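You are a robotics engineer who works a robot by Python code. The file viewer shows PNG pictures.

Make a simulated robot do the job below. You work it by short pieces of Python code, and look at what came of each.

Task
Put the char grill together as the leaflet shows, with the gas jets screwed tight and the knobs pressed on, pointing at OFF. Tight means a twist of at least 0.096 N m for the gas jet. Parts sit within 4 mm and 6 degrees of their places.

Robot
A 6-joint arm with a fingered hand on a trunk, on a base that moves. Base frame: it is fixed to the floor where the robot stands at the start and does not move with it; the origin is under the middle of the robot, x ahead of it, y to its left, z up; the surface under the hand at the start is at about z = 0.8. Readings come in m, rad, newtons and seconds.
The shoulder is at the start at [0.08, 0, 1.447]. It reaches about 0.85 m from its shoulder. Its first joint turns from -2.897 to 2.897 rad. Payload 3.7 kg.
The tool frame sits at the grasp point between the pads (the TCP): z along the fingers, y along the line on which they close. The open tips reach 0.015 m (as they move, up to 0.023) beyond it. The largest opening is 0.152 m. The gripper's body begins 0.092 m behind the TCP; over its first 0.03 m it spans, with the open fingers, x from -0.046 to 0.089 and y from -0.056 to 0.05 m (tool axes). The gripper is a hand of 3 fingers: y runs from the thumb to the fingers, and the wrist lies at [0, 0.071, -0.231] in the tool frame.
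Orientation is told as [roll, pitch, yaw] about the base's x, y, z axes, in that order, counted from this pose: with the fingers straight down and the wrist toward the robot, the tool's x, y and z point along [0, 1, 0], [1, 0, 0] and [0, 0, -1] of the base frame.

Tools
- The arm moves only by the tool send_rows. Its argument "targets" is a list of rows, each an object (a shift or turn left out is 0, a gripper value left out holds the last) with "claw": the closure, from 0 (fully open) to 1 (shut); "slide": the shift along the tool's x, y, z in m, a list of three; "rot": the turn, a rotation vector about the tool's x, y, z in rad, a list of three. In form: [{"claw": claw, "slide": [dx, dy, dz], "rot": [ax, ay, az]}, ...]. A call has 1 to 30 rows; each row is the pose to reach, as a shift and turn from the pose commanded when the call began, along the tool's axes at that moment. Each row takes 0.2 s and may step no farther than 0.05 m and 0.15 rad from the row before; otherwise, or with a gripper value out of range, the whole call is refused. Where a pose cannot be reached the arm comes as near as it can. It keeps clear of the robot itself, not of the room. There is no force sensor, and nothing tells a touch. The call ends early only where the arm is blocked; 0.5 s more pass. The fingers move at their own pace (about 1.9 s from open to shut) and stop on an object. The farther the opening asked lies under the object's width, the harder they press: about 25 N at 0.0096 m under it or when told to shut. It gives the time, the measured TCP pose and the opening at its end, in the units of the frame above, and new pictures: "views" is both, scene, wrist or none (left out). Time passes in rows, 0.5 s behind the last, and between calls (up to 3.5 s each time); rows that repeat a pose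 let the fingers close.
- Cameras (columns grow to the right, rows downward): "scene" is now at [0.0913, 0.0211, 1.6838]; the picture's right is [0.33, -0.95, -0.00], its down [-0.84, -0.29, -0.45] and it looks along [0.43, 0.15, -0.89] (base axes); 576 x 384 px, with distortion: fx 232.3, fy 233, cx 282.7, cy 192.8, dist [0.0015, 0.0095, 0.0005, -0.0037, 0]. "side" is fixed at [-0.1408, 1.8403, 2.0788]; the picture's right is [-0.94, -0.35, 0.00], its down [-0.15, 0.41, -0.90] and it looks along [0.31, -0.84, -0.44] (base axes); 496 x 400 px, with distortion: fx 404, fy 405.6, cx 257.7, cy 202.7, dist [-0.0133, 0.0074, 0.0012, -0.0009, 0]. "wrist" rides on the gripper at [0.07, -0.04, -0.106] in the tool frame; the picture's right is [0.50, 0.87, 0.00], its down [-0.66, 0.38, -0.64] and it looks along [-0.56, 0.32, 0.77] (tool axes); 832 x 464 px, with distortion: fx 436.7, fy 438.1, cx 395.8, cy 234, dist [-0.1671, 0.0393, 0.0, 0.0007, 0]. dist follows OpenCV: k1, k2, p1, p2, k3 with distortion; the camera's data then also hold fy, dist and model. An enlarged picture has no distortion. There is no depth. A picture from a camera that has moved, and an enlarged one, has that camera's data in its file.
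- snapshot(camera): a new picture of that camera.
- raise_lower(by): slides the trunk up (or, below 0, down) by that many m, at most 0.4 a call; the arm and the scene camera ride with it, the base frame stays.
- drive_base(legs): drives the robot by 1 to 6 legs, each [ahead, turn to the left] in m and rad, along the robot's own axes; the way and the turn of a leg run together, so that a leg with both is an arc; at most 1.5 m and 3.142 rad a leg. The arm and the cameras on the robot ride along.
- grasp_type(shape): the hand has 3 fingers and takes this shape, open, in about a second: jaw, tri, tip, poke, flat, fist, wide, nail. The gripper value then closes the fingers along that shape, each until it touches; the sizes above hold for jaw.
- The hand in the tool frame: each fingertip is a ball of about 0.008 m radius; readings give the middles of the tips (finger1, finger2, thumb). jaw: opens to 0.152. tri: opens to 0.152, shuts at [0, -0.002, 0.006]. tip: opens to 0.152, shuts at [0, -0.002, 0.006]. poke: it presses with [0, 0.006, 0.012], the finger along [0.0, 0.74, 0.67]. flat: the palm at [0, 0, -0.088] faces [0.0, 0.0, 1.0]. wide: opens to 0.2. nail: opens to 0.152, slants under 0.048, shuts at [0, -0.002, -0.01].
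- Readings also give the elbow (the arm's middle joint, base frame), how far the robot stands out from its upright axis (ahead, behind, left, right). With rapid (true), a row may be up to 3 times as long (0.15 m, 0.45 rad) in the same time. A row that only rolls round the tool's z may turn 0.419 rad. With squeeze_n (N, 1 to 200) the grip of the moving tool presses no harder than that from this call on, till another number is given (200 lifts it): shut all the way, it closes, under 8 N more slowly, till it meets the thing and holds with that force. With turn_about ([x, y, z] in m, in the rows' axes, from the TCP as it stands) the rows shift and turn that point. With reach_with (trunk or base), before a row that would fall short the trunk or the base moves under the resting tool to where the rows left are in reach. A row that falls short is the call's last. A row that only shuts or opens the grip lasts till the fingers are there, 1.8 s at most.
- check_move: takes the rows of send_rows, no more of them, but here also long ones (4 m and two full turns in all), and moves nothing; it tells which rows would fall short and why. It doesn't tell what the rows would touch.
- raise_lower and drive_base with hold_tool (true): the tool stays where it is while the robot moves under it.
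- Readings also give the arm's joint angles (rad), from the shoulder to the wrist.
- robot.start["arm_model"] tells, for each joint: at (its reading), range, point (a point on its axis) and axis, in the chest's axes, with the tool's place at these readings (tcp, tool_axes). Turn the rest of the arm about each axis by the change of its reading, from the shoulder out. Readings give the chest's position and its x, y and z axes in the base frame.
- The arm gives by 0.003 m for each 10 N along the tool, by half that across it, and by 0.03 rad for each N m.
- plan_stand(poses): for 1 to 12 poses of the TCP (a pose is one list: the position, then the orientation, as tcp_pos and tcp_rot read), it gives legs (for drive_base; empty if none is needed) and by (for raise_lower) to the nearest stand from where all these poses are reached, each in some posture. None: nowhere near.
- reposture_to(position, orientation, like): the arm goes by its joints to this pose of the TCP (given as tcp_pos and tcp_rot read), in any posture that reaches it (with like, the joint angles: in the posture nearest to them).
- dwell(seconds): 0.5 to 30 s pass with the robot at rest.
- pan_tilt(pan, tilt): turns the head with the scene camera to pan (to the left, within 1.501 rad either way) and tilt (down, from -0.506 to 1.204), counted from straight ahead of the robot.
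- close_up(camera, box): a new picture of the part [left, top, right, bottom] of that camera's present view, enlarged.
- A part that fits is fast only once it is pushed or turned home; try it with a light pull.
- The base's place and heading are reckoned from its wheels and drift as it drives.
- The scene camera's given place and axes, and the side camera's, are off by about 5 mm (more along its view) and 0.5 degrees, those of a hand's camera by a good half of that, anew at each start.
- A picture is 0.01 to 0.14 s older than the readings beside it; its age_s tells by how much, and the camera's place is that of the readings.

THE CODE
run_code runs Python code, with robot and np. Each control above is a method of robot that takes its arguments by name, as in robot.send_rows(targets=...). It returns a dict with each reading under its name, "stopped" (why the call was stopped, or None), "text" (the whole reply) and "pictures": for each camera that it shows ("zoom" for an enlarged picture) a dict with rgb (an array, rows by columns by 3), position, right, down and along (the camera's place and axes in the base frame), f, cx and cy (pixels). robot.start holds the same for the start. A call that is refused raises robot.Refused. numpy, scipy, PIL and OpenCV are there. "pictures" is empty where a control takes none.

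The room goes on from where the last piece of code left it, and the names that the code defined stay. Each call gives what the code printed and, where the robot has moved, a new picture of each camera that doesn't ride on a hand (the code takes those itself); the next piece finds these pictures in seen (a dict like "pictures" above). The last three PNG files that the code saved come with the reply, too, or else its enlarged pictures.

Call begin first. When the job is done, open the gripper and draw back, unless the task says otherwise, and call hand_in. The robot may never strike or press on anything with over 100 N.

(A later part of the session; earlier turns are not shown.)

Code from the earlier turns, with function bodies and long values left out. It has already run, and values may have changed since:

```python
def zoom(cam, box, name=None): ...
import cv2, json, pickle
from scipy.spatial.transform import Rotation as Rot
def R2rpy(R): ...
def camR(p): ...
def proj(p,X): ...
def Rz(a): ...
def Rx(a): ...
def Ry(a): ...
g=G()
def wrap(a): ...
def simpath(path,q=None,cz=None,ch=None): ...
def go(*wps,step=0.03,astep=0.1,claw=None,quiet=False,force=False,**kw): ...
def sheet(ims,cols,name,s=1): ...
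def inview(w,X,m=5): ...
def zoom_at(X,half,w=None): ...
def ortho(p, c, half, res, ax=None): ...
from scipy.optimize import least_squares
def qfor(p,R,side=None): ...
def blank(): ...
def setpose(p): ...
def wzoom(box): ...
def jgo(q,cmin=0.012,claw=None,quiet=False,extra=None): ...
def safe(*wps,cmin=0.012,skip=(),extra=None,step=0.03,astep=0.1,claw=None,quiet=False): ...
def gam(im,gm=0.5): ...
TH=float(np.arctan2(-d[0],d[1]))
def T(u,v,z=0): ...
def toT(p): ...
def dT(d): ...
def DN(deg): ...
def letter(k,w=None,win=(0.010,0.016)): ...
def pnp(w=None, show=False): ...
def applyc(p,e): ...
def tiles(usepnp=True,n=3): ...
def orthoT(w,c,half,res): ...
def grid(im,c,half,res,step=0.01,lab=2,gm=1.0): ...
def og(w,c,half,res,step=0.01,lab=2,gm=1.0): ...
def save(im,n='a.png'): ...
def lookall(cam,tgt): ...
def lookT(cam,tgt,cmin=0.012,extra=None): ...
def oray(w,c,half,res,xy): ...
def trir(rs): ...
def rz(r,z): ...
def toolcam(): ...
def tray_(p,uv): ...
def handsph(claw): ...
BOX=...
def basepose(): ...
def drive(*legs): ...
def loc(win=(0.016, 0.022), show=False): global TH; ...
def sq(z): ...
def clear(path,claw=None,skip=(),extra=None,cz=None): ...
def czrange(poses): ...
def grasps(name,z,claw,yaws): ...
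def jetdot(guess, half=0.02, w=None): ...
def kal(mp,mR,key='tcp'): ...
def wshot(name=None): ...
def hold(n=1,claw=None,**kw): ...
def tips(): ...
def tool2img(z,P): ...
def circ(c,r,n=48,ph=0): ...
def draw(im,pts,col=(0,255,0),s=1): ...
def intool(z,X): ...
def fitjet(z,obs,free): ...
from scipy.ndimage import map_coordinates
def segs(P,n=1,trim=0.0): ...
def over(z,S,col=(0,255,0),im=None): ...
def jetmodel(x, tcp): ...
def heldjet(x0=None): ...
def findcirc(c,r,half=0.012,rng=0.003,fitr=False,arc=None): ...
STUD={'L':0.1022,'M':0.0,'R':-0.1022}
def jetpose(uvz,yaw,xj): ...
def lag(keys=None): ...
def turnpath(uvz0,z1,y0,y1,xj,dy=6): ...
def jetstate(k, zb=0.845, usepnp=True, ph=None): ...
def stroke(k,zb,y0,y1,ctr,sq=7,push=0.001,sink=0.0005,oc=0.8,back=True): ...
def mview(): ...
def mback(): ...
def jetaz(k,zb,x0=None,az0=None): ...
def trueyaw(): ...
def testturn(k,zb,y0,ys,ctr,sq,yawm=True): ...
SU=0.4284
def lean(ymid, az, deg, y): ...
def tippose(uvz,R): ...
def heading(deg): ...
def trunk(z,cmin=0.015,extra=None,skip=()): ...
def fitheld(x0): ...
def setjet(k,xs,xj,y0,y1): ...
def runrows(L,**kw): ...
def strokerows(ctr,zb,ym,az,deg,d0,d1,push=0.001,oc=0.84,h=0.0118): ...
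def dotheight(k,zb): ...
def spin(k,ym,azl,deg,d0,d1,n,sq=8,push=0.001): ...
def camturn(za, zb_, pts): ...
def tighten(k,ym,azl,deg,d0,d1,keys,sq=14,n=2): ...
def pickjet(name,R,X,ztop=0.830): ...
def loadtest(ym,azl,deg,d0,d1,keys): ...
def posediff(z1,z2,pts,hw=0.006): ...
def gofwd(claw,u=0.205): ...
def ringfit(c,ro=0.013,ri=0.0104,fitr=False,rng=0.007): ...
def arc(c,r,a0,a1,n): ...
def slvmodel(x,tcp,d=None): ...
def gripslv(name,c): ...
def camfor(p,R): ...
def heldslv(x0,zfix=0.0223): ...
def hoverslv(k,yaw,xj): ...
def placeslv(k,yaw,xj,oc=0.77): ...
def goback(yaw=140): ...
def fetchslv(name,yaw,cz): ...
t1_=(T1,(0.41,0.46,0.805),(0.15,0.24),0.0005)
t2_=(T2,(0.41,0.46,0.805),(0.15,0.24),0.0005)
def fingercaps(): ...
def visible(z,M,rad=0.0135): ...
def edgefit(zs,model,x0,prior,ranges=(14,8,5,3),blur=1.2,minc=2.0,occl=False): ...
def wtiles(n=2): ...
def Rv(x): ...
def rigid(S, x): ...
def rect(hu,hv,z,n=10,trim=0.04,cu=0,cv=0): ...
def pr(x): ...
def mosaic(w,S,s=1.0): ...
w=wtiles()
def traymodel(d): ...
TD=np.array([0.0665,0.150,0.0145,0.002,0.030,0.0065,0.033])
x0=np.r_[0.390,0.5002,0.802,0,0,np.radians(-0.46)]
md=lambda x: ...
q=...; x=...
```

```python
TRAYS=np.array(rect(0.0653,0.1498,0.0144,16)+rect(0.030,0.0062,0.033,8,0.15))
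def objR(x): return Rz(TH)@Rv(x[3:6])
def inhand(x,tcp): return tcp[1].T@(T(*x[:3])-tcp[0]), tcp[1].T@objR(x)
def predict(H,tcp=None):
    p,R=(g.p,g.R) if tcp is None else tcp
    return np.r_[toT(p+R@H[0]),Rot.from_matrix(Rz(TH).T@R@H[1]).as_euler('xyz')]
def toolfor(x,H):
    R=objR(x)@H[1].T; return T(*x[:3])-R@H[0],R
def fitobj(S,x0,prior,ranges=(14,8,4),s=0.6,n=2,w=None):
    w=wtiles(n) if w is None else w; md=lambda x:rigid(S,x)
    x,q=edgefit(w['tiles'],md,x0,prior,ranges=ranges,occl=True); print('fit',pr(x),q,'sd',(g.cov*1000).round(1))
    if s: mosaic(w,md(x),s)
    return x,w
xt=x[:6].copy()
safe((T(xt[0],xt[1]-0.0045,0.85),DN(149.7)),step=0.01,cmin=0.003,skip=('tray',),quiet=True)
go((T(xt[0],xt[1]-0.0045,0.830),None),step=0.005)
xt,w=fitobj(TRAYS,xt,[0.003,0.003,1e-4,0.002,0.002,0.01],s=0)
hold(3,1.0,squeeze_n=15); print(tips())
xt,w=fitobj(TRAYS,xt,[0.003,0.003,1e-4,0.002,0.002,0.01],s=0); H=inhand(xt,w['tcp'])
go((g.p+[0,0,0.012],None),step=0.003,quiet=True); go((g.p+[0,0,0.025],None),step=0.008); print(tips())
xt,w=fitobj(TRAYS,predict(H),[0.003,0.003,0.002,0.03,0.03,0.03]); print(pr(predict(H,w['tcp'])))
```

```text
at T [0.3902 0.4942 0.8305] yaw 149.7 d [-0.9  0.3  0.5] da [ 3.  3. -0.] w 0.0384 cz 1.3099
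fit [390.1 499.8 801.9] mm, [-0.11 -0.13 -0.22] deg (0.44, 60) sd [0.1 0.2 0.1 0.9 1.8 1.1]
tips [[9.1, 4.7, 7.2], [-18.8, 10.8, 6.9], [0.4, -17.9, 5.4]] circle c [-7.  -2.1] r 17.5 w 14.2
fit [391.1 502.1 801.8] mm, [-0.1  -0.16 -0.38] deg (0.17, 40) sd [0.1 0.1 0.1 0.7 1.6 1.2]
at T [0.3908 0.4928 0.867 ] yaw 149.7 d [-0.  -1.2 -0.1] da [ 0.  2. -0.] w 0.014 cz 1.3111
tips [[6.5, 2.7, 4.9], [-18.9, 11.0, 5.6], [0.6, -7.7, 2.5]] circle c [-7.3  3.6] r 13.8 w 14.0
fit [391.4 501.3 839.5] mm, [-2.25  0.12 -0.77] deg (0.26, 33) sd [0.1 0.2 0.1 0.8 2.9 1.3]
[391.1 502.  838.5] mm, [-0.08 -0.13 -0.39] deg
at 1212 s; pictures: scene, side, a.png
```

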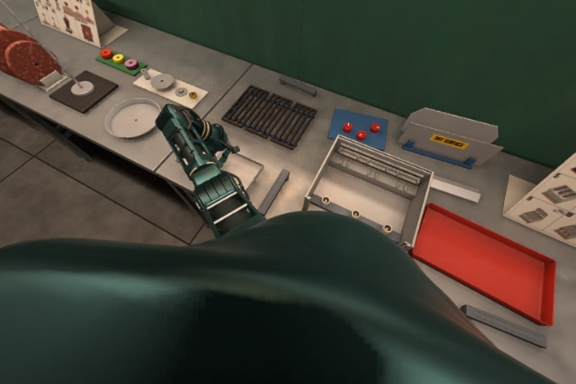

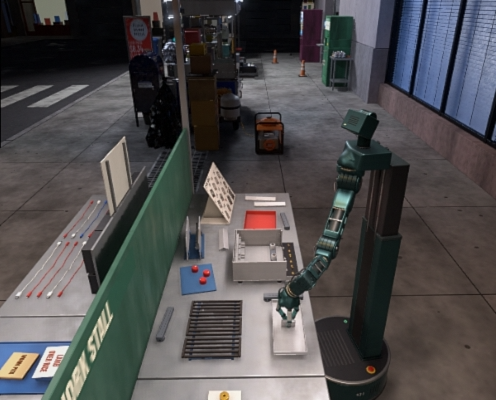

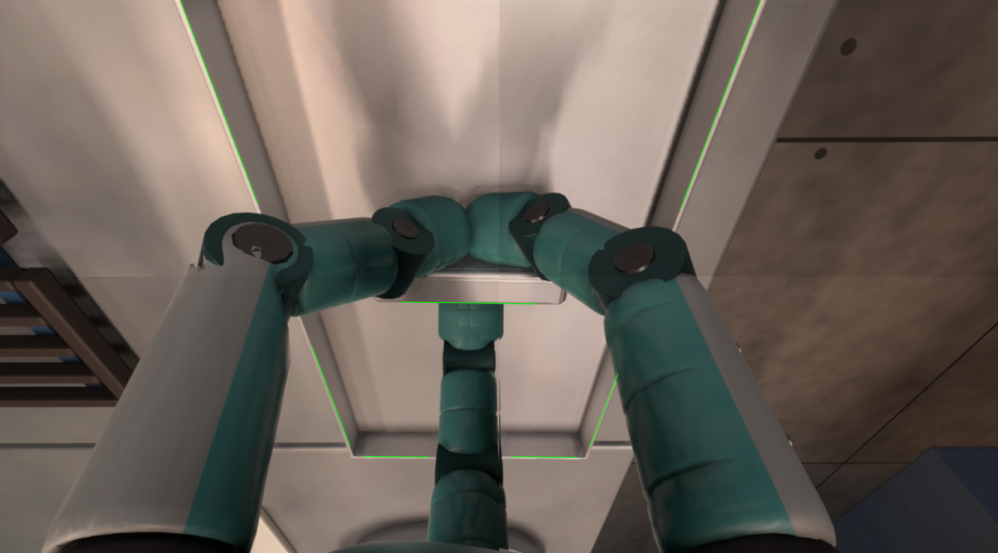

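```python
H=inhand(xt,w['tcp']); del BOX['tray']
def extra_of(H,P,r=0.001): 
    P=np.array(P,float); return np.c_[H[0]+P@H[1].T,np.full(len(P),r)]
TP=[[a,b,c] for a in (-0.067,0,0.067) for b in np.linspace(-0.151,0.151,7) for c in (0,0.0145)]
g.claw=0.9
trunk(1.476)
safe(toolfor(np.r_[0.46,0.25,1.0,0,0,0],H),extra=extra_of(H,TP),step=0.02,quiet=True)
safe(toolfor(np.r_[0.516,0.0,0.96,0,0,0],H),extra=extra_of(H,TP),step=0.02)
xt,w=fitobj(TRAYS,predict(H),[0.003,0.003,0.002,0.03,0.03,0.03],s=0.7); print(tips())
```

```text
chest 1.473 tcp [0.3916 0.4928 1.0307]
at T [ 0.5149 -0.0109  0.9898] yaw 150.1 d [-0.7 -2.1  2.7] da [ 2. -2. -6.] w 0.0139 cz 1.4747
fit [515.9  -2.4 962.8] mm, [-0.41 -0.24 -1.06] deg (0.33, 33) sd [0.1 0.2 0.1 0.9 3.  0.9]
tips [[5.3, 2.5, 5.5], [-18.9, 11.0, 5.6], [0.6, -7.7, 2.5]] circle c [-8.3  2.6] r 13.6 w 13.9
at 1222 s; pictures: scene, side, a.png
```

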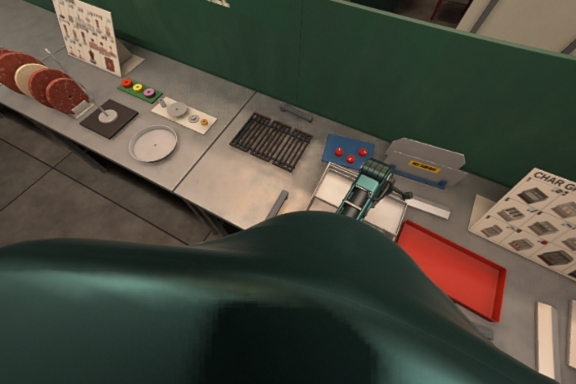

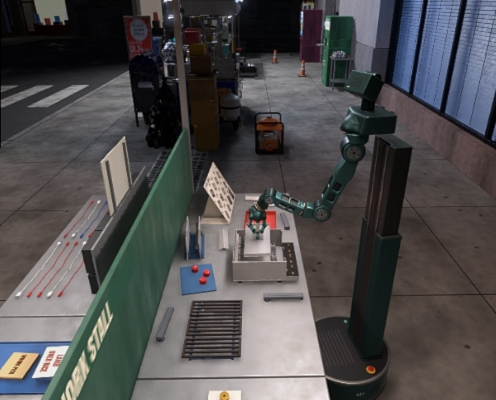

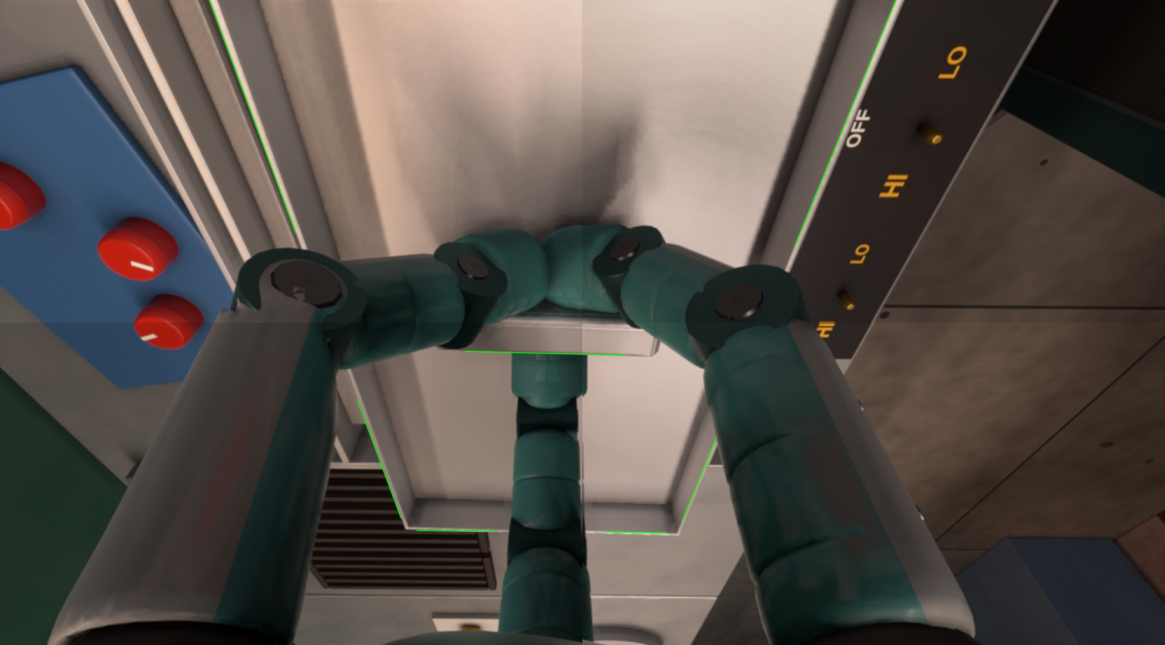

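```python
H=inhand(xt,w['tcp']); loc()
tgt=np.r_[0.5149,0.0,0.94,0,0,0]
go(toolfor(tgt,H),step=0.006,astep=0.02,quiet=True)
xt,w=fitobj(TRAYS,predict(H),[0.003,0.003,0.002,0.03,0.03,0.03],s=0); H=inhand(xt,w['tcp'])
tgt[2]=0.9215; go(toolfor(tgt,H),step=0.003,astep=0.02)
xt,w=fitobj(TRAYS,predict(H),[0.003,0.003,0.002,0.03,0.03,0.03],s=0,n=3)
save(og(w,(0.515,0.14,0.936),(0.09,0.04),0.0002,step=0.005))
save(zoom('side',[228,222,300,290])['rgb'],'b.png')
```

```text
loc n 2 shift mm [-0.2 -1.4] rot deg 0.62 res 0.44 scale 0.9915
loc n 5 shift mm [-0.1  0.2] rot deg -0.09 res 0.69 scale 0.9953
fit [514.5   0.3 939.1] mm, [-0.1   0.04  0.09] deg (0.5, 32) sd [0.1 0.2 0.1 1.  3.2 1.2]
at T [ 0.5132 -0.008   0.9465] yaw 151.4 d [-1.1 -0.1 -1.2] da [-4.  2. -0.] w 0.0139 cz 1.4747
fit [514.7   0.4 921.3] mm, [ 0.14  0.35 -0.07] deg (0.25, 34) sd [0.1 0.1 0.1 0.6 1.9 0.6]
at 1225 s; pictures: scene, side, a.png, b.png
```

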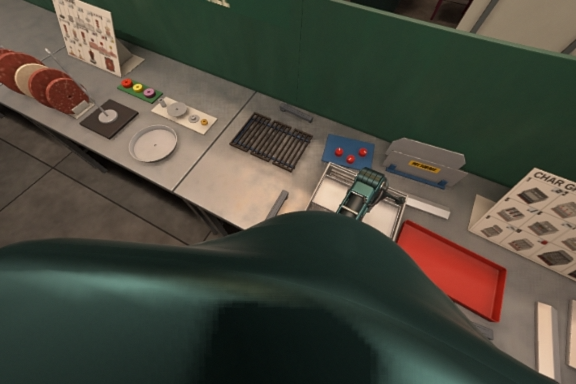

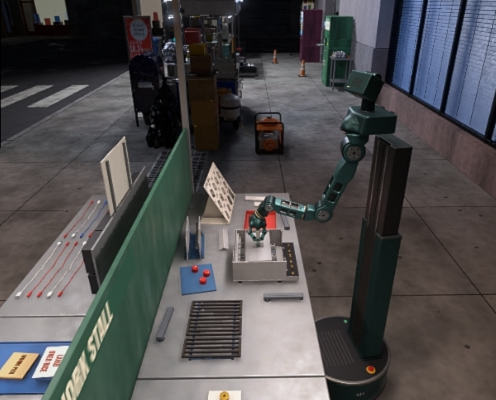

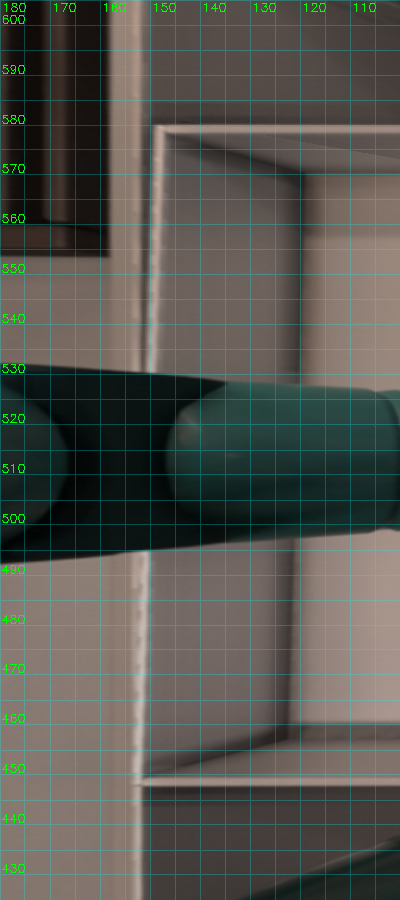

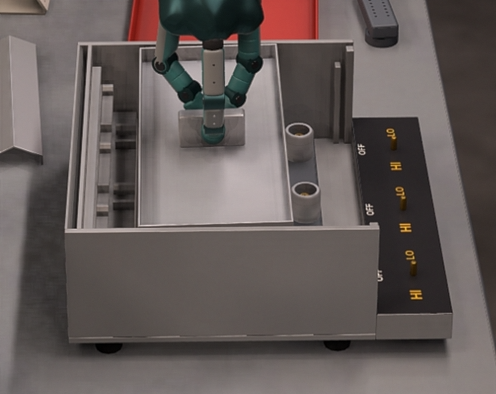

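```python
H=inhand(xt,w['tcp'])
tgt[:3]=[0.5152,-0.001,0.872]; go(toolfor(tgt,H),step=0.005,astep=0.02)
xt,w=fitobj(TRAYS,predict(H),[0.003,0.003,0.002,0.03,0.03,0.03],s=0)
tgt[2]=0.8445; go(toolfor(tgt,H),step=0.003,astep=0.02)
xt,w=fitobj(TRAYS,predict(H),[0.003,0.003,0.002,0.03,0.03,0.03],s=0,n=3)
save(og(w,(0.515,0.03,0.8585),(0.11,0.14),0.0003,step=0.005,lab=4))
```

```text
at T [ 0.5153 -0.0092  0.8982] yaw 151.3 d [ 0.9 -0.3  0. ] da [ 0.  4. -2.] w 0.0139 cz 1.4747
fit [515.3  -1.1 872. ] mm, [0.16 0.9  0.02] deg (0.21, 31) sd [0.1 0.2 0.1 0.8 2.8 1.3]
at T [ 0.5139 -0.0091  0.8708] yaw 151.6 d [-0.5 -0.2  0.1] da [1. 3. 2.] w 0.0139 cz 1.4747
fit [515.2  -1.  844.7] mm, [0.17 0.98 0.16] deg (0.2, 32) sd [0.1 0.1 0.1 0.5 1.8 0.9]
at 1229 s; pictures: scene, side, a.png
```

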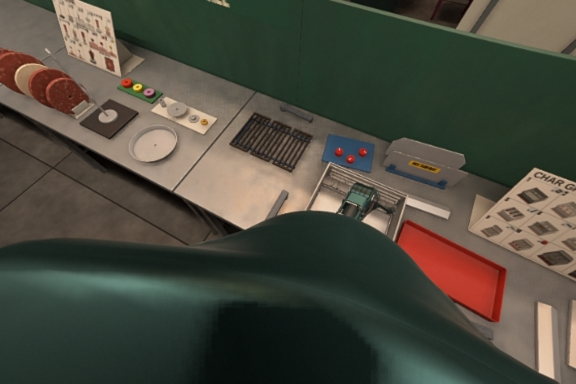

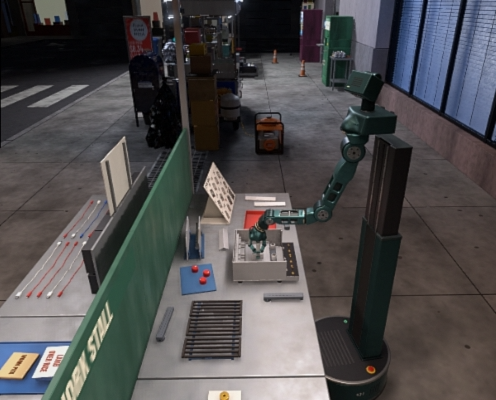

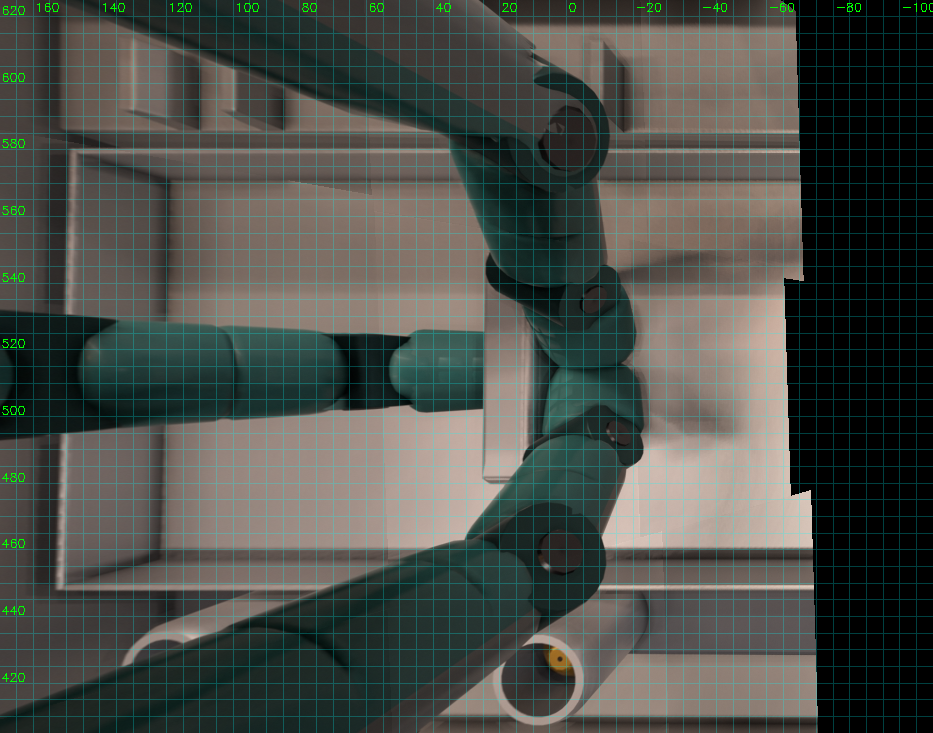

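```python
H=inhand(xt,w['tcp']); tgt[:3]=[0.5155,-0.0015,0.832]
go(toolfor(tgt,H),step=0.003,astep=0.01); g.free=False
for zz in (0.827,0.824,0.822):
    tgt[2]=zz; go(toolfor(tgt,H),step=0.001)
    xt,w=fitobj(TRAYS,predict(H),[0.003,0.003,0.002,0.03,0.03,0.03],s=0.5); print('  in hand',(inhand(xt,w['tcp'])[0]*1000).round(1))
```

```text
at T [ 0.5129 -0.0098  0.8578] yaw 151.3 d [-1.3 -0.6 -0.3] da [4. 4. 0.] w 0.0139 cz 1.4747
at T [ 0.5126 -0.0076  0.8535] yaw 151.5 d [-1.6  1.5  0.4] da [3. 0. 2.] w 0.0139 cz 1.4747
fit [513.4  -0.4 828.7] mm, [ 0.14  0.02 -0.08] deg (0.17, 31) sd [0.1 0.2 0.1 0.8 2.9 0.9]
  in hand [-4.7  2.5 25.2]
at T [ 0.5141 -0.0083  0.8527] yaw 151.5 d [-0.   0.8  2.6] da [ 4. -0.  2.] w 0.0141 cz 1.4749
fit [514.5  -1.  828.7] mm, [ 0.09 -0.07 -0.13] deg (0.12, 32) sd [0.1 0.2 0.1 0.8 2.6 0.9]
  in hand [-4.8  2.7 24.6]
at T [ 0.5142 -0.0084  0.8524] yaw 151.5 d [0.  0.8 4.3] da [ 3. -2.  2.] w 0.0141 cz 1.4749
fit [515.2  -1.2 827.6] mm, [ 0.46 -0.02  0.13] deg (0.26, 29) sd [0.1 0.2 0.1 0.9 2.8 1.2]
  in hand [-4.8  2.1 25.4]
at 1233 s; pictures: scene, side, a.png
```

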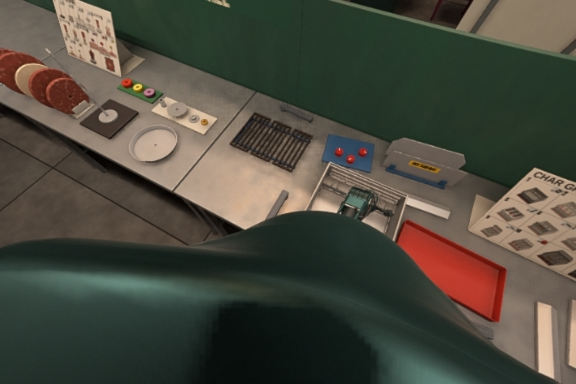

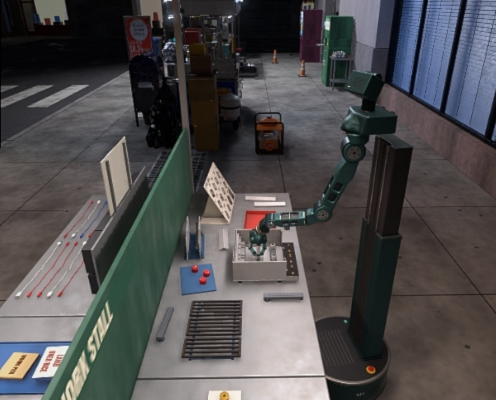

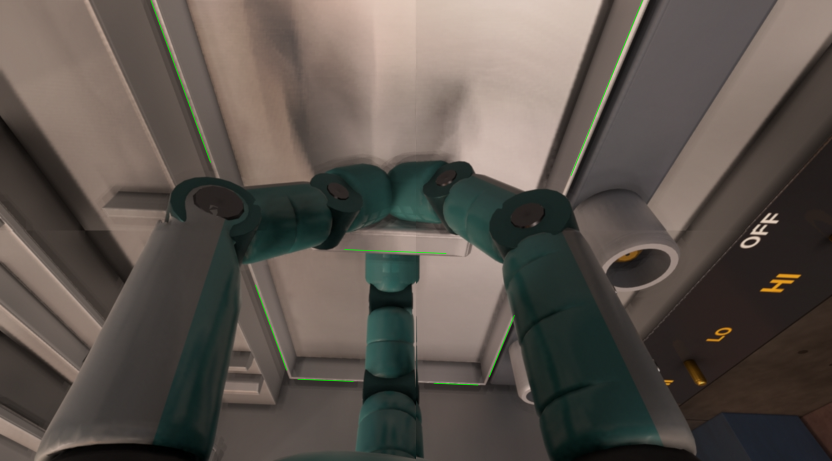

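```python
go((g.p+[0,0,0.0035],None),step=0.002,quiet=True); hold(4,0.72); g.free=True
go((g.p+[0,0,0.05],None),step=0.008,quiet=True)
safe((T(0.50,0,1.04),DN(145)),claw=0.0,quiet=True,cmin=0.005)
lookT((0.47,0.0,1.22),(0.47,0,0.85))
E3=tiles()
save(og(E3,(0.50,0,0.841),(0.125,0.18),0.0004,step=0.005,lab=4))
```

```text
at T [ 0.4691 -0.006   1.0863] yaw 148.8 d [-0.3  0.3 -0.3] da [-1. -2.  2.] w 0.1503 cz 1.475
pnp n 9 rms 0.028 shift [-0.1  0.9 -0.3] rot [-2.2 -0.2  8.3]
at 1242 s; pictures: scene, side, a.png
```

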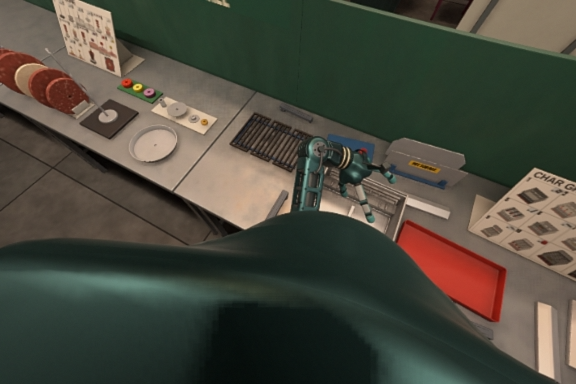

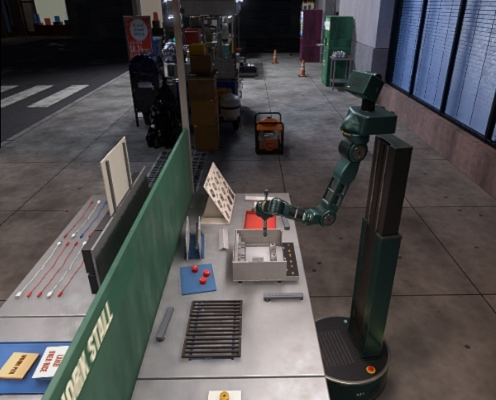

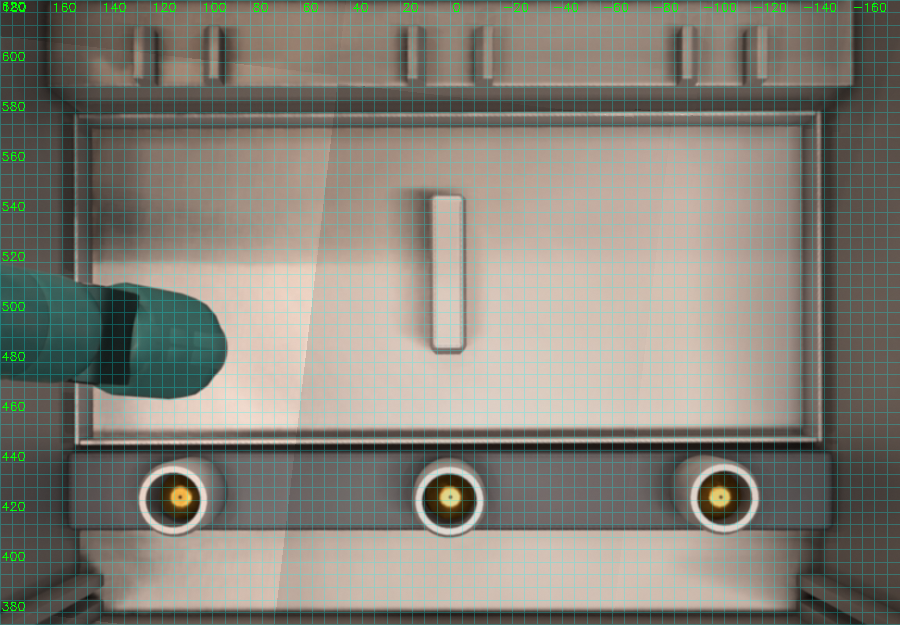

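```python
loc()
BOX['drip']=([0.447,-0.151,0.8],[0.581,0.151,0.843]); BOX['handle']=([0.484,-0.007,0.8],[0.545,0.007,0.861])
lookT((0.40,0.28,1.10),(0.40,0.28,0.81))
B1=tiles(False,3); b1_=(B1,(0.40,0.28,0.8275),(0.11,0.04),0.00025)
lookT((0.34,0.47,0.98),(0.40,0.28,0.81))
B2=tiles(False,3); b2_=(B2,(0.40,0.28,0.8275),(0.11,0.05),0.00025)
sheet([og(*b1_,step=0.005),og(*b2_,step=0.005)],2,'a.png'); print(toT(B1['position']),toT(B2['position']))
```

```text
loc n 3 shift mm [0.1 1. ] rot deg -0.42 res 0.14 scale 1.0013
at T [0.4021 0.273  0.9674] yaw -171.3 d [-1.5 -1.8  0.8] da [-3. -3. -8.] w 0.1503 cz 1.475
Traceback (most recent call last):
  File "code119", line 6, in <module>
    lookT((0.34,0.47,0.98),(0.40,0.28,0.81))
    ~~~~~^^^^^^^^^^^^^^^^^^^^^^^^^^^^^^^^^^^
  File "code41", line 20, in lookT
    raise RuntimeError('no look pose %s'%err)
RuntimeError: no look pose ['self', 'self', 'self', 'self', 'self', 'self', 'self', 'self', 'self']
at 1245 s; pictures: scene, side, 1965_zoom.png, 1966_zoom.png, 1967_zoom.png
```

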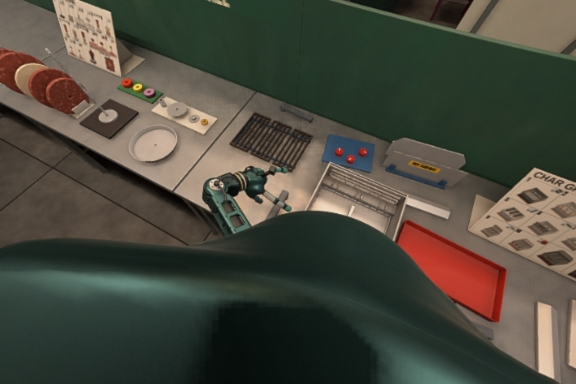

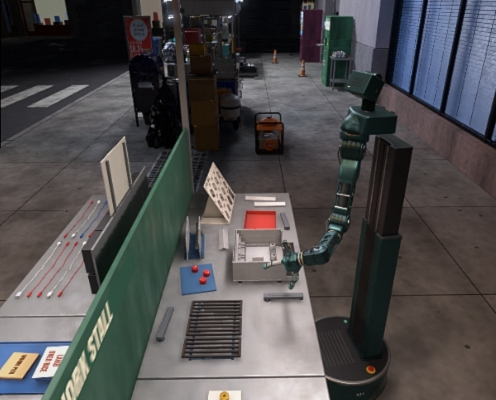

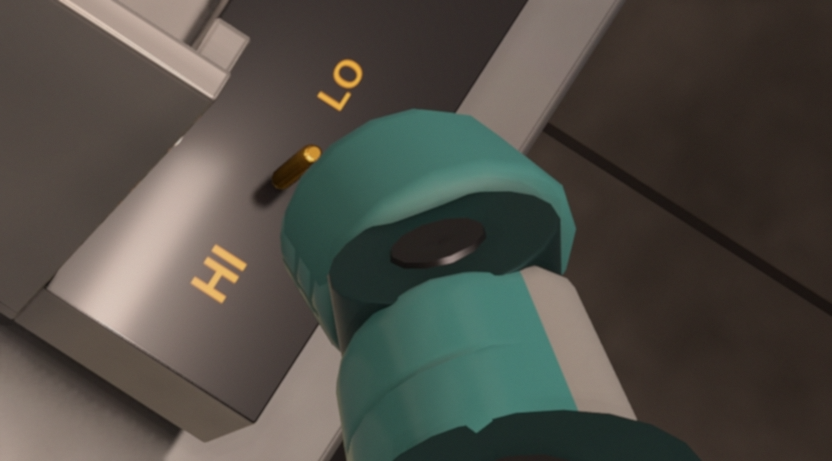

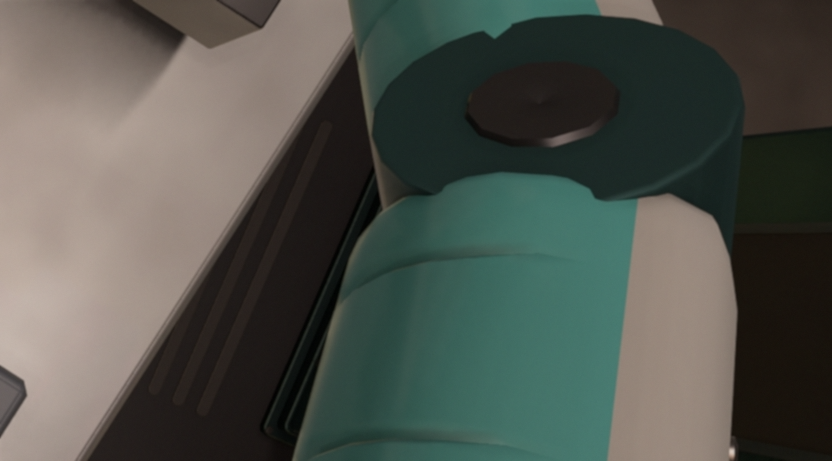

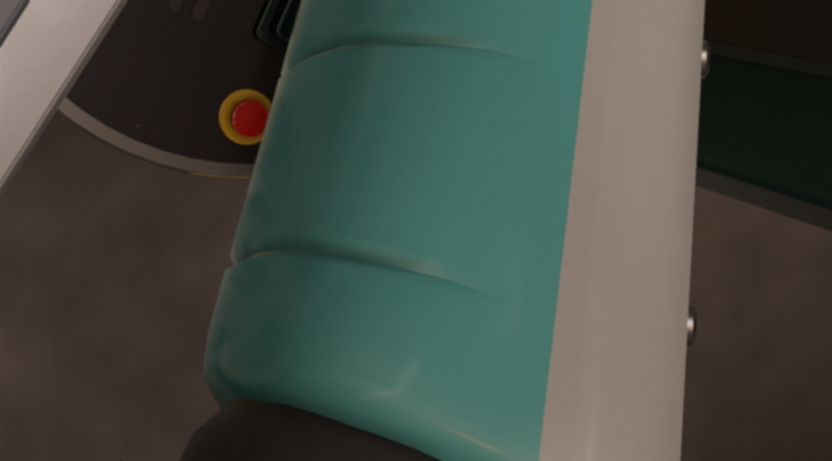

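```python
for cam in [(0.22,0.38,0.93),(0.2,0.36,0.95),(0.20,0.22,0.93),(0.2,0.2,0.97)]:
    try: lookT(cam,(0.39,0.28,0.81)); break
    except RuntimeError as e: print(cam,str(e)[:100])
B2=tiles(False,3); print(toT(B1['position']),toT(B2['position']))
zf=zoom_at(T(0.31,0.279,0.813),0.03); zc=zoom_at(T(0.47,0.279,0.813),0.035)
sheet([zf['rgb'],zc['rgb']],1,'a.png',0.8)
b1_=(B1,(0.40,0.28,0.8275),(0.11,0.035),0.00025); save(og(*b1_,step=0.005),'b.png')
```

```text
(0.22, 0.38, 0.93) no look pose [(-0.0145, 'burnB', (14, 12)), (-0.0073, 'burnB', (13, 11)), (-0.0015, 'burnB', (33, 17
(0.2, 0.36, 0.95) no look pose [(-0.0155, 'burnB', (13, 11)), (-0.0094, 'burnB', (14, 11)), (-0.0018, 'burnB', (15, 11
at T [0.3062 0.254  0.8537] yaw 72.9 d [ 0.5 -0.4 -2. ] da [-2.  3. -2.] w 0.1503 cz 1.475
[0.3965 0.2793 1.0979] [0.2027 0.2229 0.9294]
at 1251 s; pictures: scene, side, a.png, b.png
```

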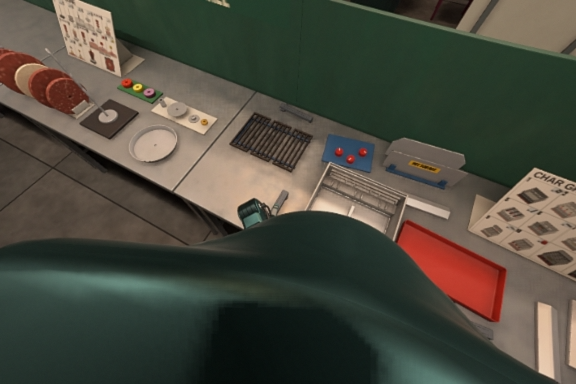

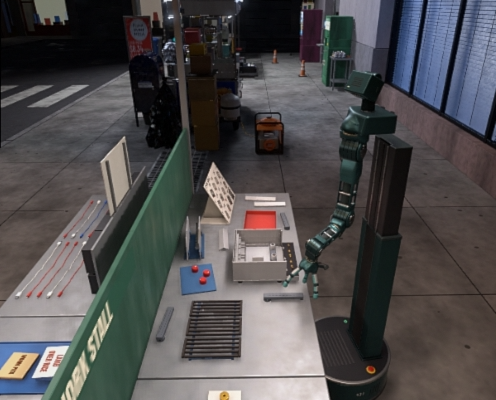

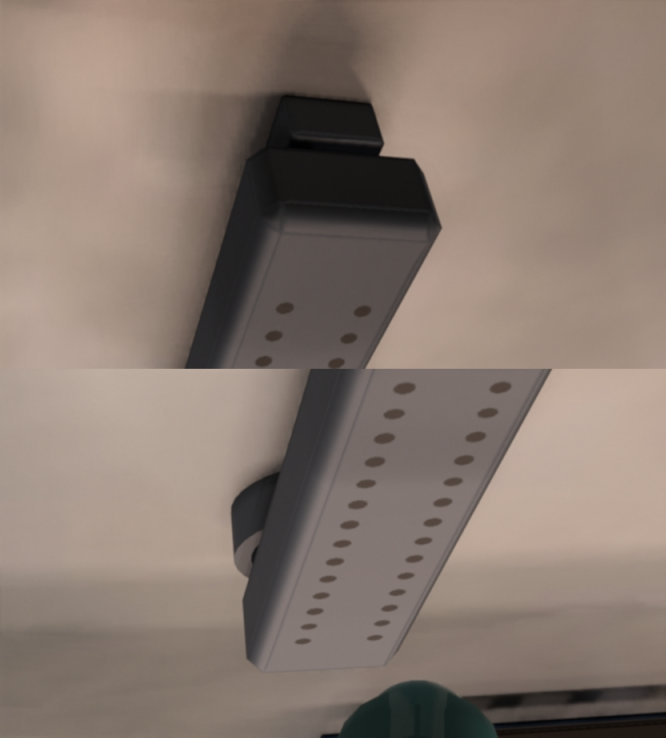

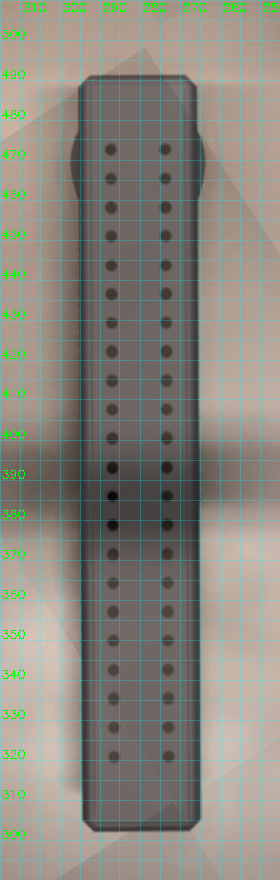

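```python
HOLES=np.array([[0.076-k*0.152/21,s*0.0068,0] for k in range(22) for s in (-1,1)])  # origin: middle of the top; +x toward the ring
def fitburner(x0,prior,w=None,s=0.5,n=2,rad=0.0033):
    w=wtiles(n) if w is None else w; x=np.array(x0,float); x0=x.copy(); prior=np.array(prior,float)
    for it in range(3):
        A=objR(x); P=T(*x[:3])+HOLES@A.T; obs=[]
        for z in w['tiles']:
            if 'caps' not in z: z['caps']=fingercaps()
            ok=visible(z,P,0.0145)&(((P-z['position'])@camR(z))[:,2]>0.02)
            uv=proj(z,P); ok&=(uv[:,0]>15)&(uv[:,0]<z['rgb'].shape[1]-15)&(uv[:,1]>15)&(uv[:,1]<z['rgb'].shape[0]-15)
            for i in np.where(ok)[0]:
                im,Q=ortho(z,P[i],0.006,0.0001,A); f=cv2.GaussianBlur(im.astype('f4').sum(2),(0,0),2)
                if (im.sum(2)==0).any(): continue
                ring=np.zeros((51,51),'f4'); cv2.circle(ring,(25,25),21,1,6); ring/=ring.sum(); disc=np.zeros((51,51),'f4'); cv2.circle(disc,(25,25),11,1,-1); disc/=disc.sum()
                b=cv2.filter2D(f,-1,ring); sc=(b-cv2.filter2D(f,-1,disc))/(b+10); m=int((rad if it==0 else 0.0015)/0.0001); c=60
                sub=sc[c-m:c+m,c-m:c+m]; iy,ix=np.unravel_index(sub.argmax(),sub.shape)
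                if sub.max()<0.1 or min(iy,ix)==0 or max(iy,ix)==2*m-1: continue
                obs.append((i,z['position'],Q[c-m+iy,c-m+ix]))
        if len(obs)<4: print('holes: too few',len(obs)); return x0,w
        def f_(x):
            P=T(*x[:3])+HOLES@objR(x).T; out=[]
            for i,o,Q in obs:
                v=(Q-o)/np.linalg.norm(Q-o); out+=list(np.cross(P[i]-o,v)/0.0001)
            return np.r_[out,(x-x0)/prior]
        s_=least_squares(f_,x,loss='cauchy',f_scale=2,x_scale=prior); x=s_.x
    sd=np.sqrt(np.diag(np.linalg.inv(s_.jac.T@s_.jac))); ids=sorted({o[0]//2 for o in obs})
    print('burner',pr(x),'n',len(obs),'rows %d-%d'%(ids[0],ids[-1]),'res %.2f'%(np.median(np.abs(s_.fun[:-6]))*0.1),'sd',(sd*1000).round(1))
    if s:
        S=rect(0.0945,0.0148,-0.002,10)+segs(circ([0.076,0,-0.026],0.0177,24))+rect(0.007,0.008,-0.026,2,0,-0.0875)
        for h in HOLES: S+=segs(circ(h,0.0015,6))
        mosaic(w,rigid(S,x),s)
    return x,w
xb=np.r_[0.3969,0.2800,0.8275,0,0,np.radians(0.3)]
print(simpath([(T(0.397,0.275,z_),DN(y)) for z_,y in [(0.87,80),(0.87,60),(0.87,45),(0.87,30),(0.825,30),(0.86,30),(0.86,0),(0.86,-30),(0.9,-60),(0.98,-90),(0.98,-120)]]))
safe((g.p+[0,0,0.035],None),quiet=True,cmin=0.005); hold(3,0.6)
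safe((T(0.397,0.275,0.88),DN(75)),quiet=True)
safe((T(0.397,0.2725,0.865),DN(30)))
xb,w=fitburner(xb,[0.003,0.003,0.002,0.005,0.005,0.02],s=0.6)
```

```text
{'bad': [4], 'marg': -9.0, 'elbowz': 1.139, 'jump': 0.7, 'q': array([-0.35,  0.1 ,  0.  ,  1.88,  0.34, -1.37,  2.64])}
Traceback (most recent call last):
  File "code121", line 36, in <module>
    safe((T(0.397,0.275,0.88),DN(75)),quiet=True)
    ~~~~^^^^^^^^^^^^^^^^^^^^^^^^^^^^^^^^^^^^^^^^^
  File "code35", line 56, in safe
    return go(*wps,step=step,astep=astep,claw=claw,quiet=quiet)
  File "code12", line 5, in go
    if (s['bad'] or s['jump']>0.6) and not force: raise RuntimeError('plan: %s'%s)
                                                  ^^^^^^^^^^^^^^^^^^^^^^^^^^^^^^^^
RuntimeError: plan: {'bad': [0, 1, 2], 'marg': -0.037, 'elbowz': 1.137, 'jump': 0.29, 'q': array([-0.55,  0.48,  0.  ,  0.92, -0.41, -1.98, -0.65])}
at 1255 s; pictures: scene, side
```

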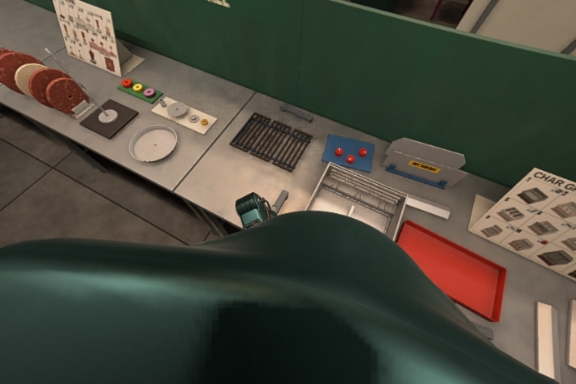

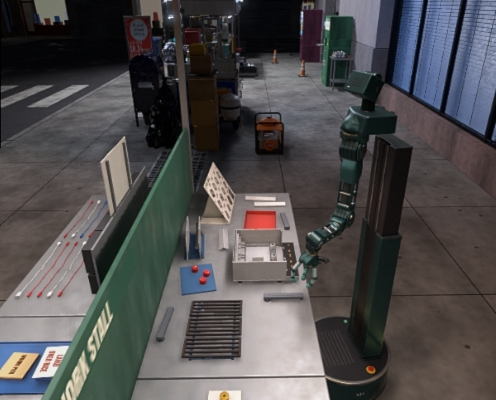

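```python
print(czrange([(T(0.397,0.2876,z_),DN(90)) for z_ in (0.825,0.87)]))
jgo(qfor(T(0.37,0.28,0.90),DN(105)),claw=0.58,quiet=True)
safe((T(0.397,0.2876,0.875),DN(90.3)))
xb,w=fitburner(xb,[0.003,0.003,0.002,0.005,0.005,0.02],s=0.6)
```

```text
[(1.45, 0.05), (1.46, 0.09), (1.47, 0.14)]
at T [0.3975 0.2884 0.8737] yaw 90.4 d [ 0.5  0.8 -1.3] da [ 2. -4.  2.] w 0.0641 cz 1.475
burner [396.  279.4 828.4] mm, [0.03 0.19 0.05] deg n 26 rows 0-18 res 0.03 sd [0.1 0.  0.2 3.9 2.1 0.7]
at 1258 s; pictures: scene, side, a.png
```

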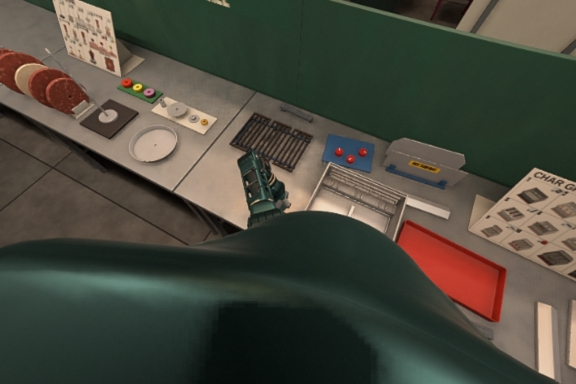

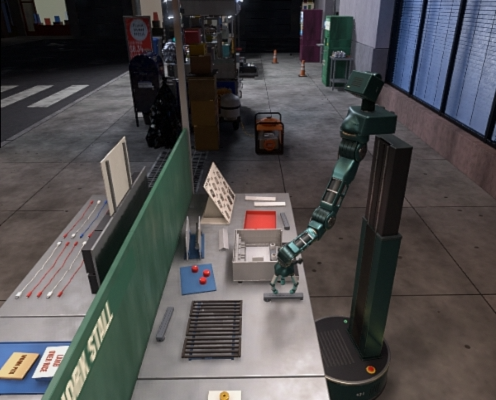

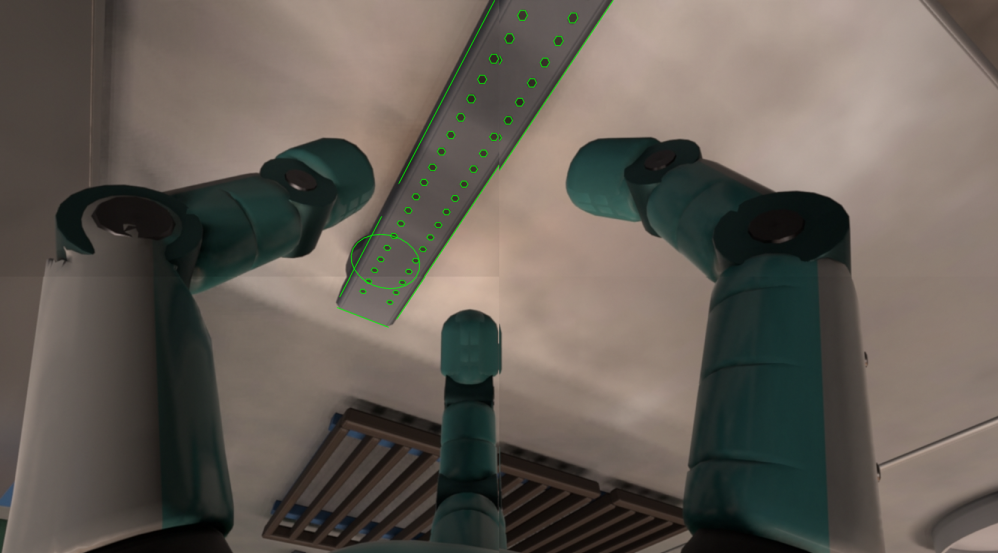

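```python
def gripburner(xb,yaw,side,name,off=0.0076,sq=15,R=None,along=0.001):
    # side: azimuth (deg, table axes) of the two-finger side
    a=np.radians(side); c=xb[:3]+Rv(xb[3:6])@[along,0,-0.0085]; R=DN(yaw) if R is None else R
    off3=Rz(TH)@np.array([np.cos(a),np.sin(a),0]); off3=off3-R[:,2]*(off3@R[:,2]); off3/=np.linalg.norm(off3)
    p=T(*c)+off*off3-R@[0,0,0.006]
    safe((p+[0,0,0.028],R),step=0.01,astep=0.04,cmin=0.002,skip=(name,),quiet=True); safe((p,R),step=0.005,cmin=0.002,skip=(name,'table'))
    hold(4,1.0,squeeze_n=sq); print(tips())
    x,w=fitburner(xb,[0.003,0.003,0.002,0.02,0.01,0.02],s=0); H=inhand(x,w['tcp'])
    go((g.p+[0,0,0.01],None),step=0.003,quiet=True); go((g.p+[0,0,0.02],None),step=0.007,quiet=True); print(tips())
    x,w=fitburner(predict(H),[0.003,0.003,0.002,0.05,0.03,0.03],s=0.5); del BOX[name]; g.claw=0.7
    return inhand(x,w['tcp'])
H=gripburner(xb,90.1,90,'burnB')
```

```text
at T [0.397  0.2875 0.8257] yaw 90.1 d [-0.   0.5 -0.2] da [-1. -3.  0.] w 0.0641 cz 1.4749
tips [[18.8, 9.6, 4.2], [-17.0, 9.8, 4.6], [0.2, -30.9, 7.2]] circle c [ 0.8 -6.7] r 24.2 w 37.4
burner [395.5 276.4 829.2] mm, [ 1.92  0.05 -0.5 ] deg n 25 rows 0-19 res 0.03 sd [0.1 0.  0.1 4.8 1.6 0.7]
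tips [[17.9, 10.5, 4.0], [-17.4, 9.8, 5.2], [-0.2, -31.4, 5.9]] circle c [ 0.6 -6.9] r 24.5 w 37.9
burner [395.3 275.6 858.9] mm, [ 2.35 -0.7  -0.63] deg n 25 rows 0-19 res 0.03 sd [0.1 0.  0.1 4.9 1.7 0.7]
at 1265 s; pictures: scene, side, a.png
```

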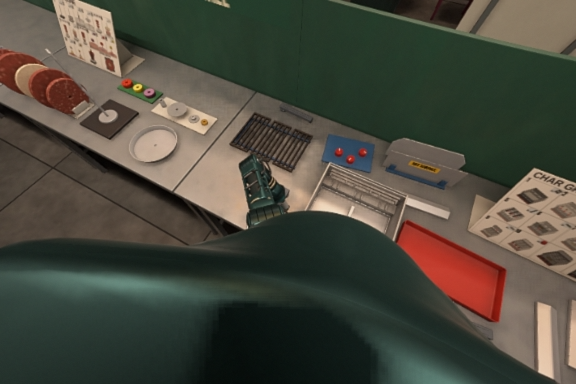

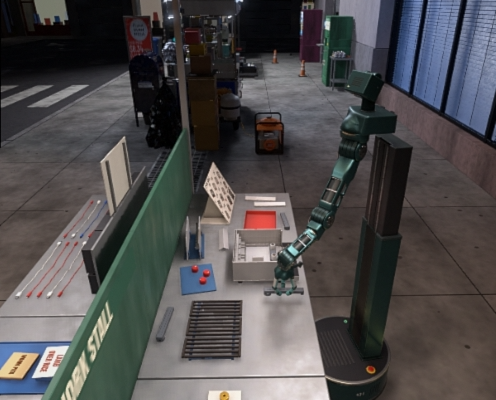

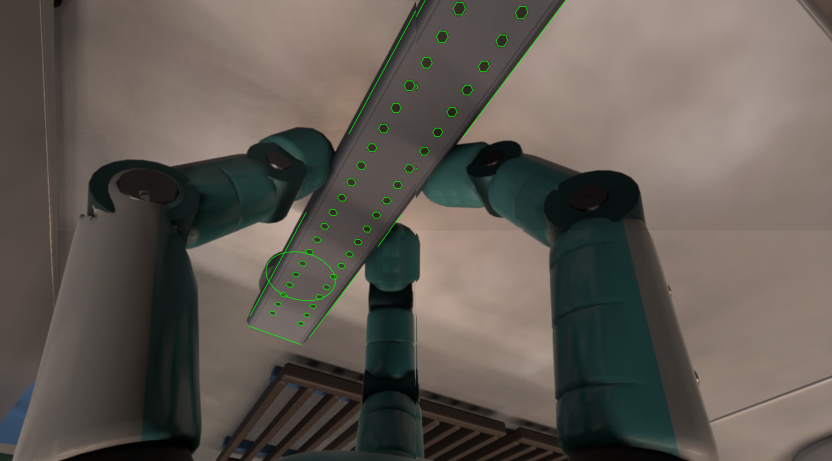

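```python
BP=[[a,b,c] for a in np.linspace(-0.095,0.095,7) for b in (-0.016,0.016) for c in (0,-0.026)]
ex=extra_of(H,BP)
safe((T(0.40,0.30,0.90),DN(115)),extra=ex,quiet=True); safe((T(0.40,0.32,1.0),DN(145)),extra=ex,quiet=True)
def burnpose(k,z,du=0,dv=0,roll=0): return np.r_[SU+0.076+du,STUD[k]+dv,z,np.radians(roll),0,np.pi]
p1,R1=toolfor(burnpose('M',0.975),H); print(toT(p1),np.degrees(wrap(R2rpy(R1)[2]-TH)))
for z_ in (0.99,0.975,0.95,0.92,0.885): print(z_,simpath([toolfor(burnpose('M',z_),H)],q=[0,0.4,0,1.3,0.6,-1.8,1.5]))
q=np.array(g.r['joint angles']); qa=np.array([q[0],0.45,0,1.5,0,-1.75,q[6]*0.6]); qb=qa.copy(); qb[6]=1.6
jgo(qa,extra=ex,quiet=True); jgo(qb,extra=ex); print(tips())
x,w=fitburner(predict(H),[0.003,0.003,0.002,0.05,0.03,0.03],s=0); print(pr(predict(H,w['tcp']))); blank()
```

```text
[ 0.5027 -0.0113  0.9714] -89.28278563343333
0.99 {'bad': [], 'marg': 0.032, 'elbowz': 1.186, 'jump': 0.5, 'q': array([ 0.5 ,  0.47,  0.  ,  1.34,  0.76, -1.98,  1.47])}
0.975 {'bad': [], 'marg': 0.071, 'elbowz': 1.185, 'jump': 0.5, 'q': array([ 0.5 ,  0.46,  0.  ,  1.29,  0.75, -1.94,  1.43])}
0.95 {'bad': [], 'marg': 0.141, 'elbowz': 1.185, 'jump': 0.5, 'q': array([ 0.5 ,  0.46,  0.  ,  1.2 ,  0.73, -1.87,  1.36])}
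0.92 {'bad': [], 'marg': 0.234, 'elbowz': 1.188, 'jump': 0.5, 'q': array([ 0.5 ,  0.48,  0.  ,  1.06,  0.71, -1.77,  1.28])}
0.885 {'bad': [], 'marg': 0.361, 'elbowz': 1.195, 'jump': 0.5, 'q': array([ 0.5 ,  0.51,  0.  ,  0.86,  0.69, -1.65,  1.17])}
at T [0.4648 0.3568 1.0275] yaw -52.1 d [ 1.1 -0.2 -1.2] da [-2.  2. -1.] w 0.0385 cz 1.4748
tips [[18.0, 9.6, 3.2], [-15.9, 9.2, 5.1], [-0.2, -31.4, 5.9]] circle c [ 1.2 -7.5] r 23.9 w 38.5
burner [ 458.2  366.5 1023.8] mm, [  41.49   11.23 -134.22] deg n 26 rows 0-19 res 0.03 sd [0.1 0.1 0.1 4.9 1.  1.4]
[ 458.   366.4 1024.1] mm, [  41.79   11.33 -133.85] deg
at 1281 s; pictures: scene, side, a.png
```

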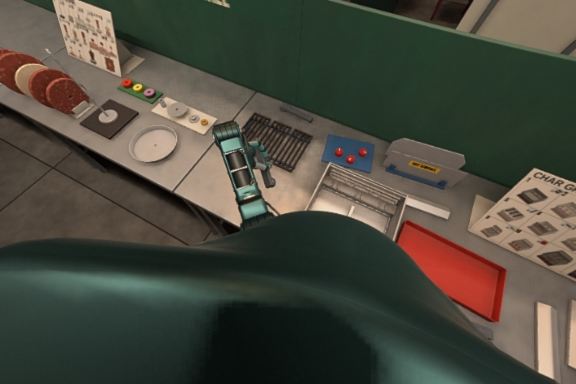

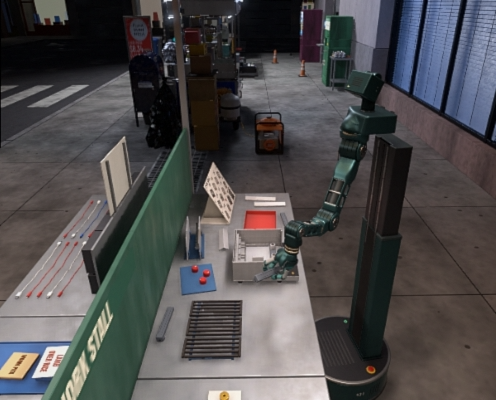

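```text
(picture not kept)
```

```python
H=inhand(x,w['tcp'])
jgo(qfor(*toolfor(burnpose('M',0.985),H)),extra=ex)
safe(toolfor(burnpose('M',0.94),H),extra=ex,step=0.01)
loc()
x,w=fitburner(predict(H),[0.003,0.003,0.002,0.05,0.03,0.03],s=0.6); H=inhand(x,w['tcp'])
for k in 'LMR':
    if inview(w,T(SU,STUD[k],0.868),30): print(k,ringfit((SU,STUD[k],0.868),0.0126,0.0103,fitr=True,rng=0.004)[:2])
```

```text
at T [ 0.5029 -0.0094  0.9814] yaw -89.1 d [ 0.2  2.  -0.4] da [-2.  4.  0.] w 0.0387 cz 1.4748
at T [ 0.5034 -0.0118  0.9364] yaw -89.0 d [ 0.8 -0.3 -0.3] da [-5.  1.  1.] w 0.0384 cz 1.4763
loc n 3 shift mm [-0.6 -0.5] rot deg -0.07 res 4.39 scale 1.0095
burner [505.3   0.5 939.8] mm, [   0.27   -0.65 -180.01] deg n 26 rows 0-19 res 0.03 sd [0.1 0.  0.1 4.9 1.6 0.6]
L (array([0.4283, 0.1056, 0.0126, 0.0104]), (0.05, 60))
M (array([0.4282, 0.0032, 0.012 , 0.0098]), (0.43, 23))
R (array([ 0.4295, -0.0997,  0.0126,  0.0103]), (0.05, 60))
at 1287 s; pictures: scene, side, a.png
```

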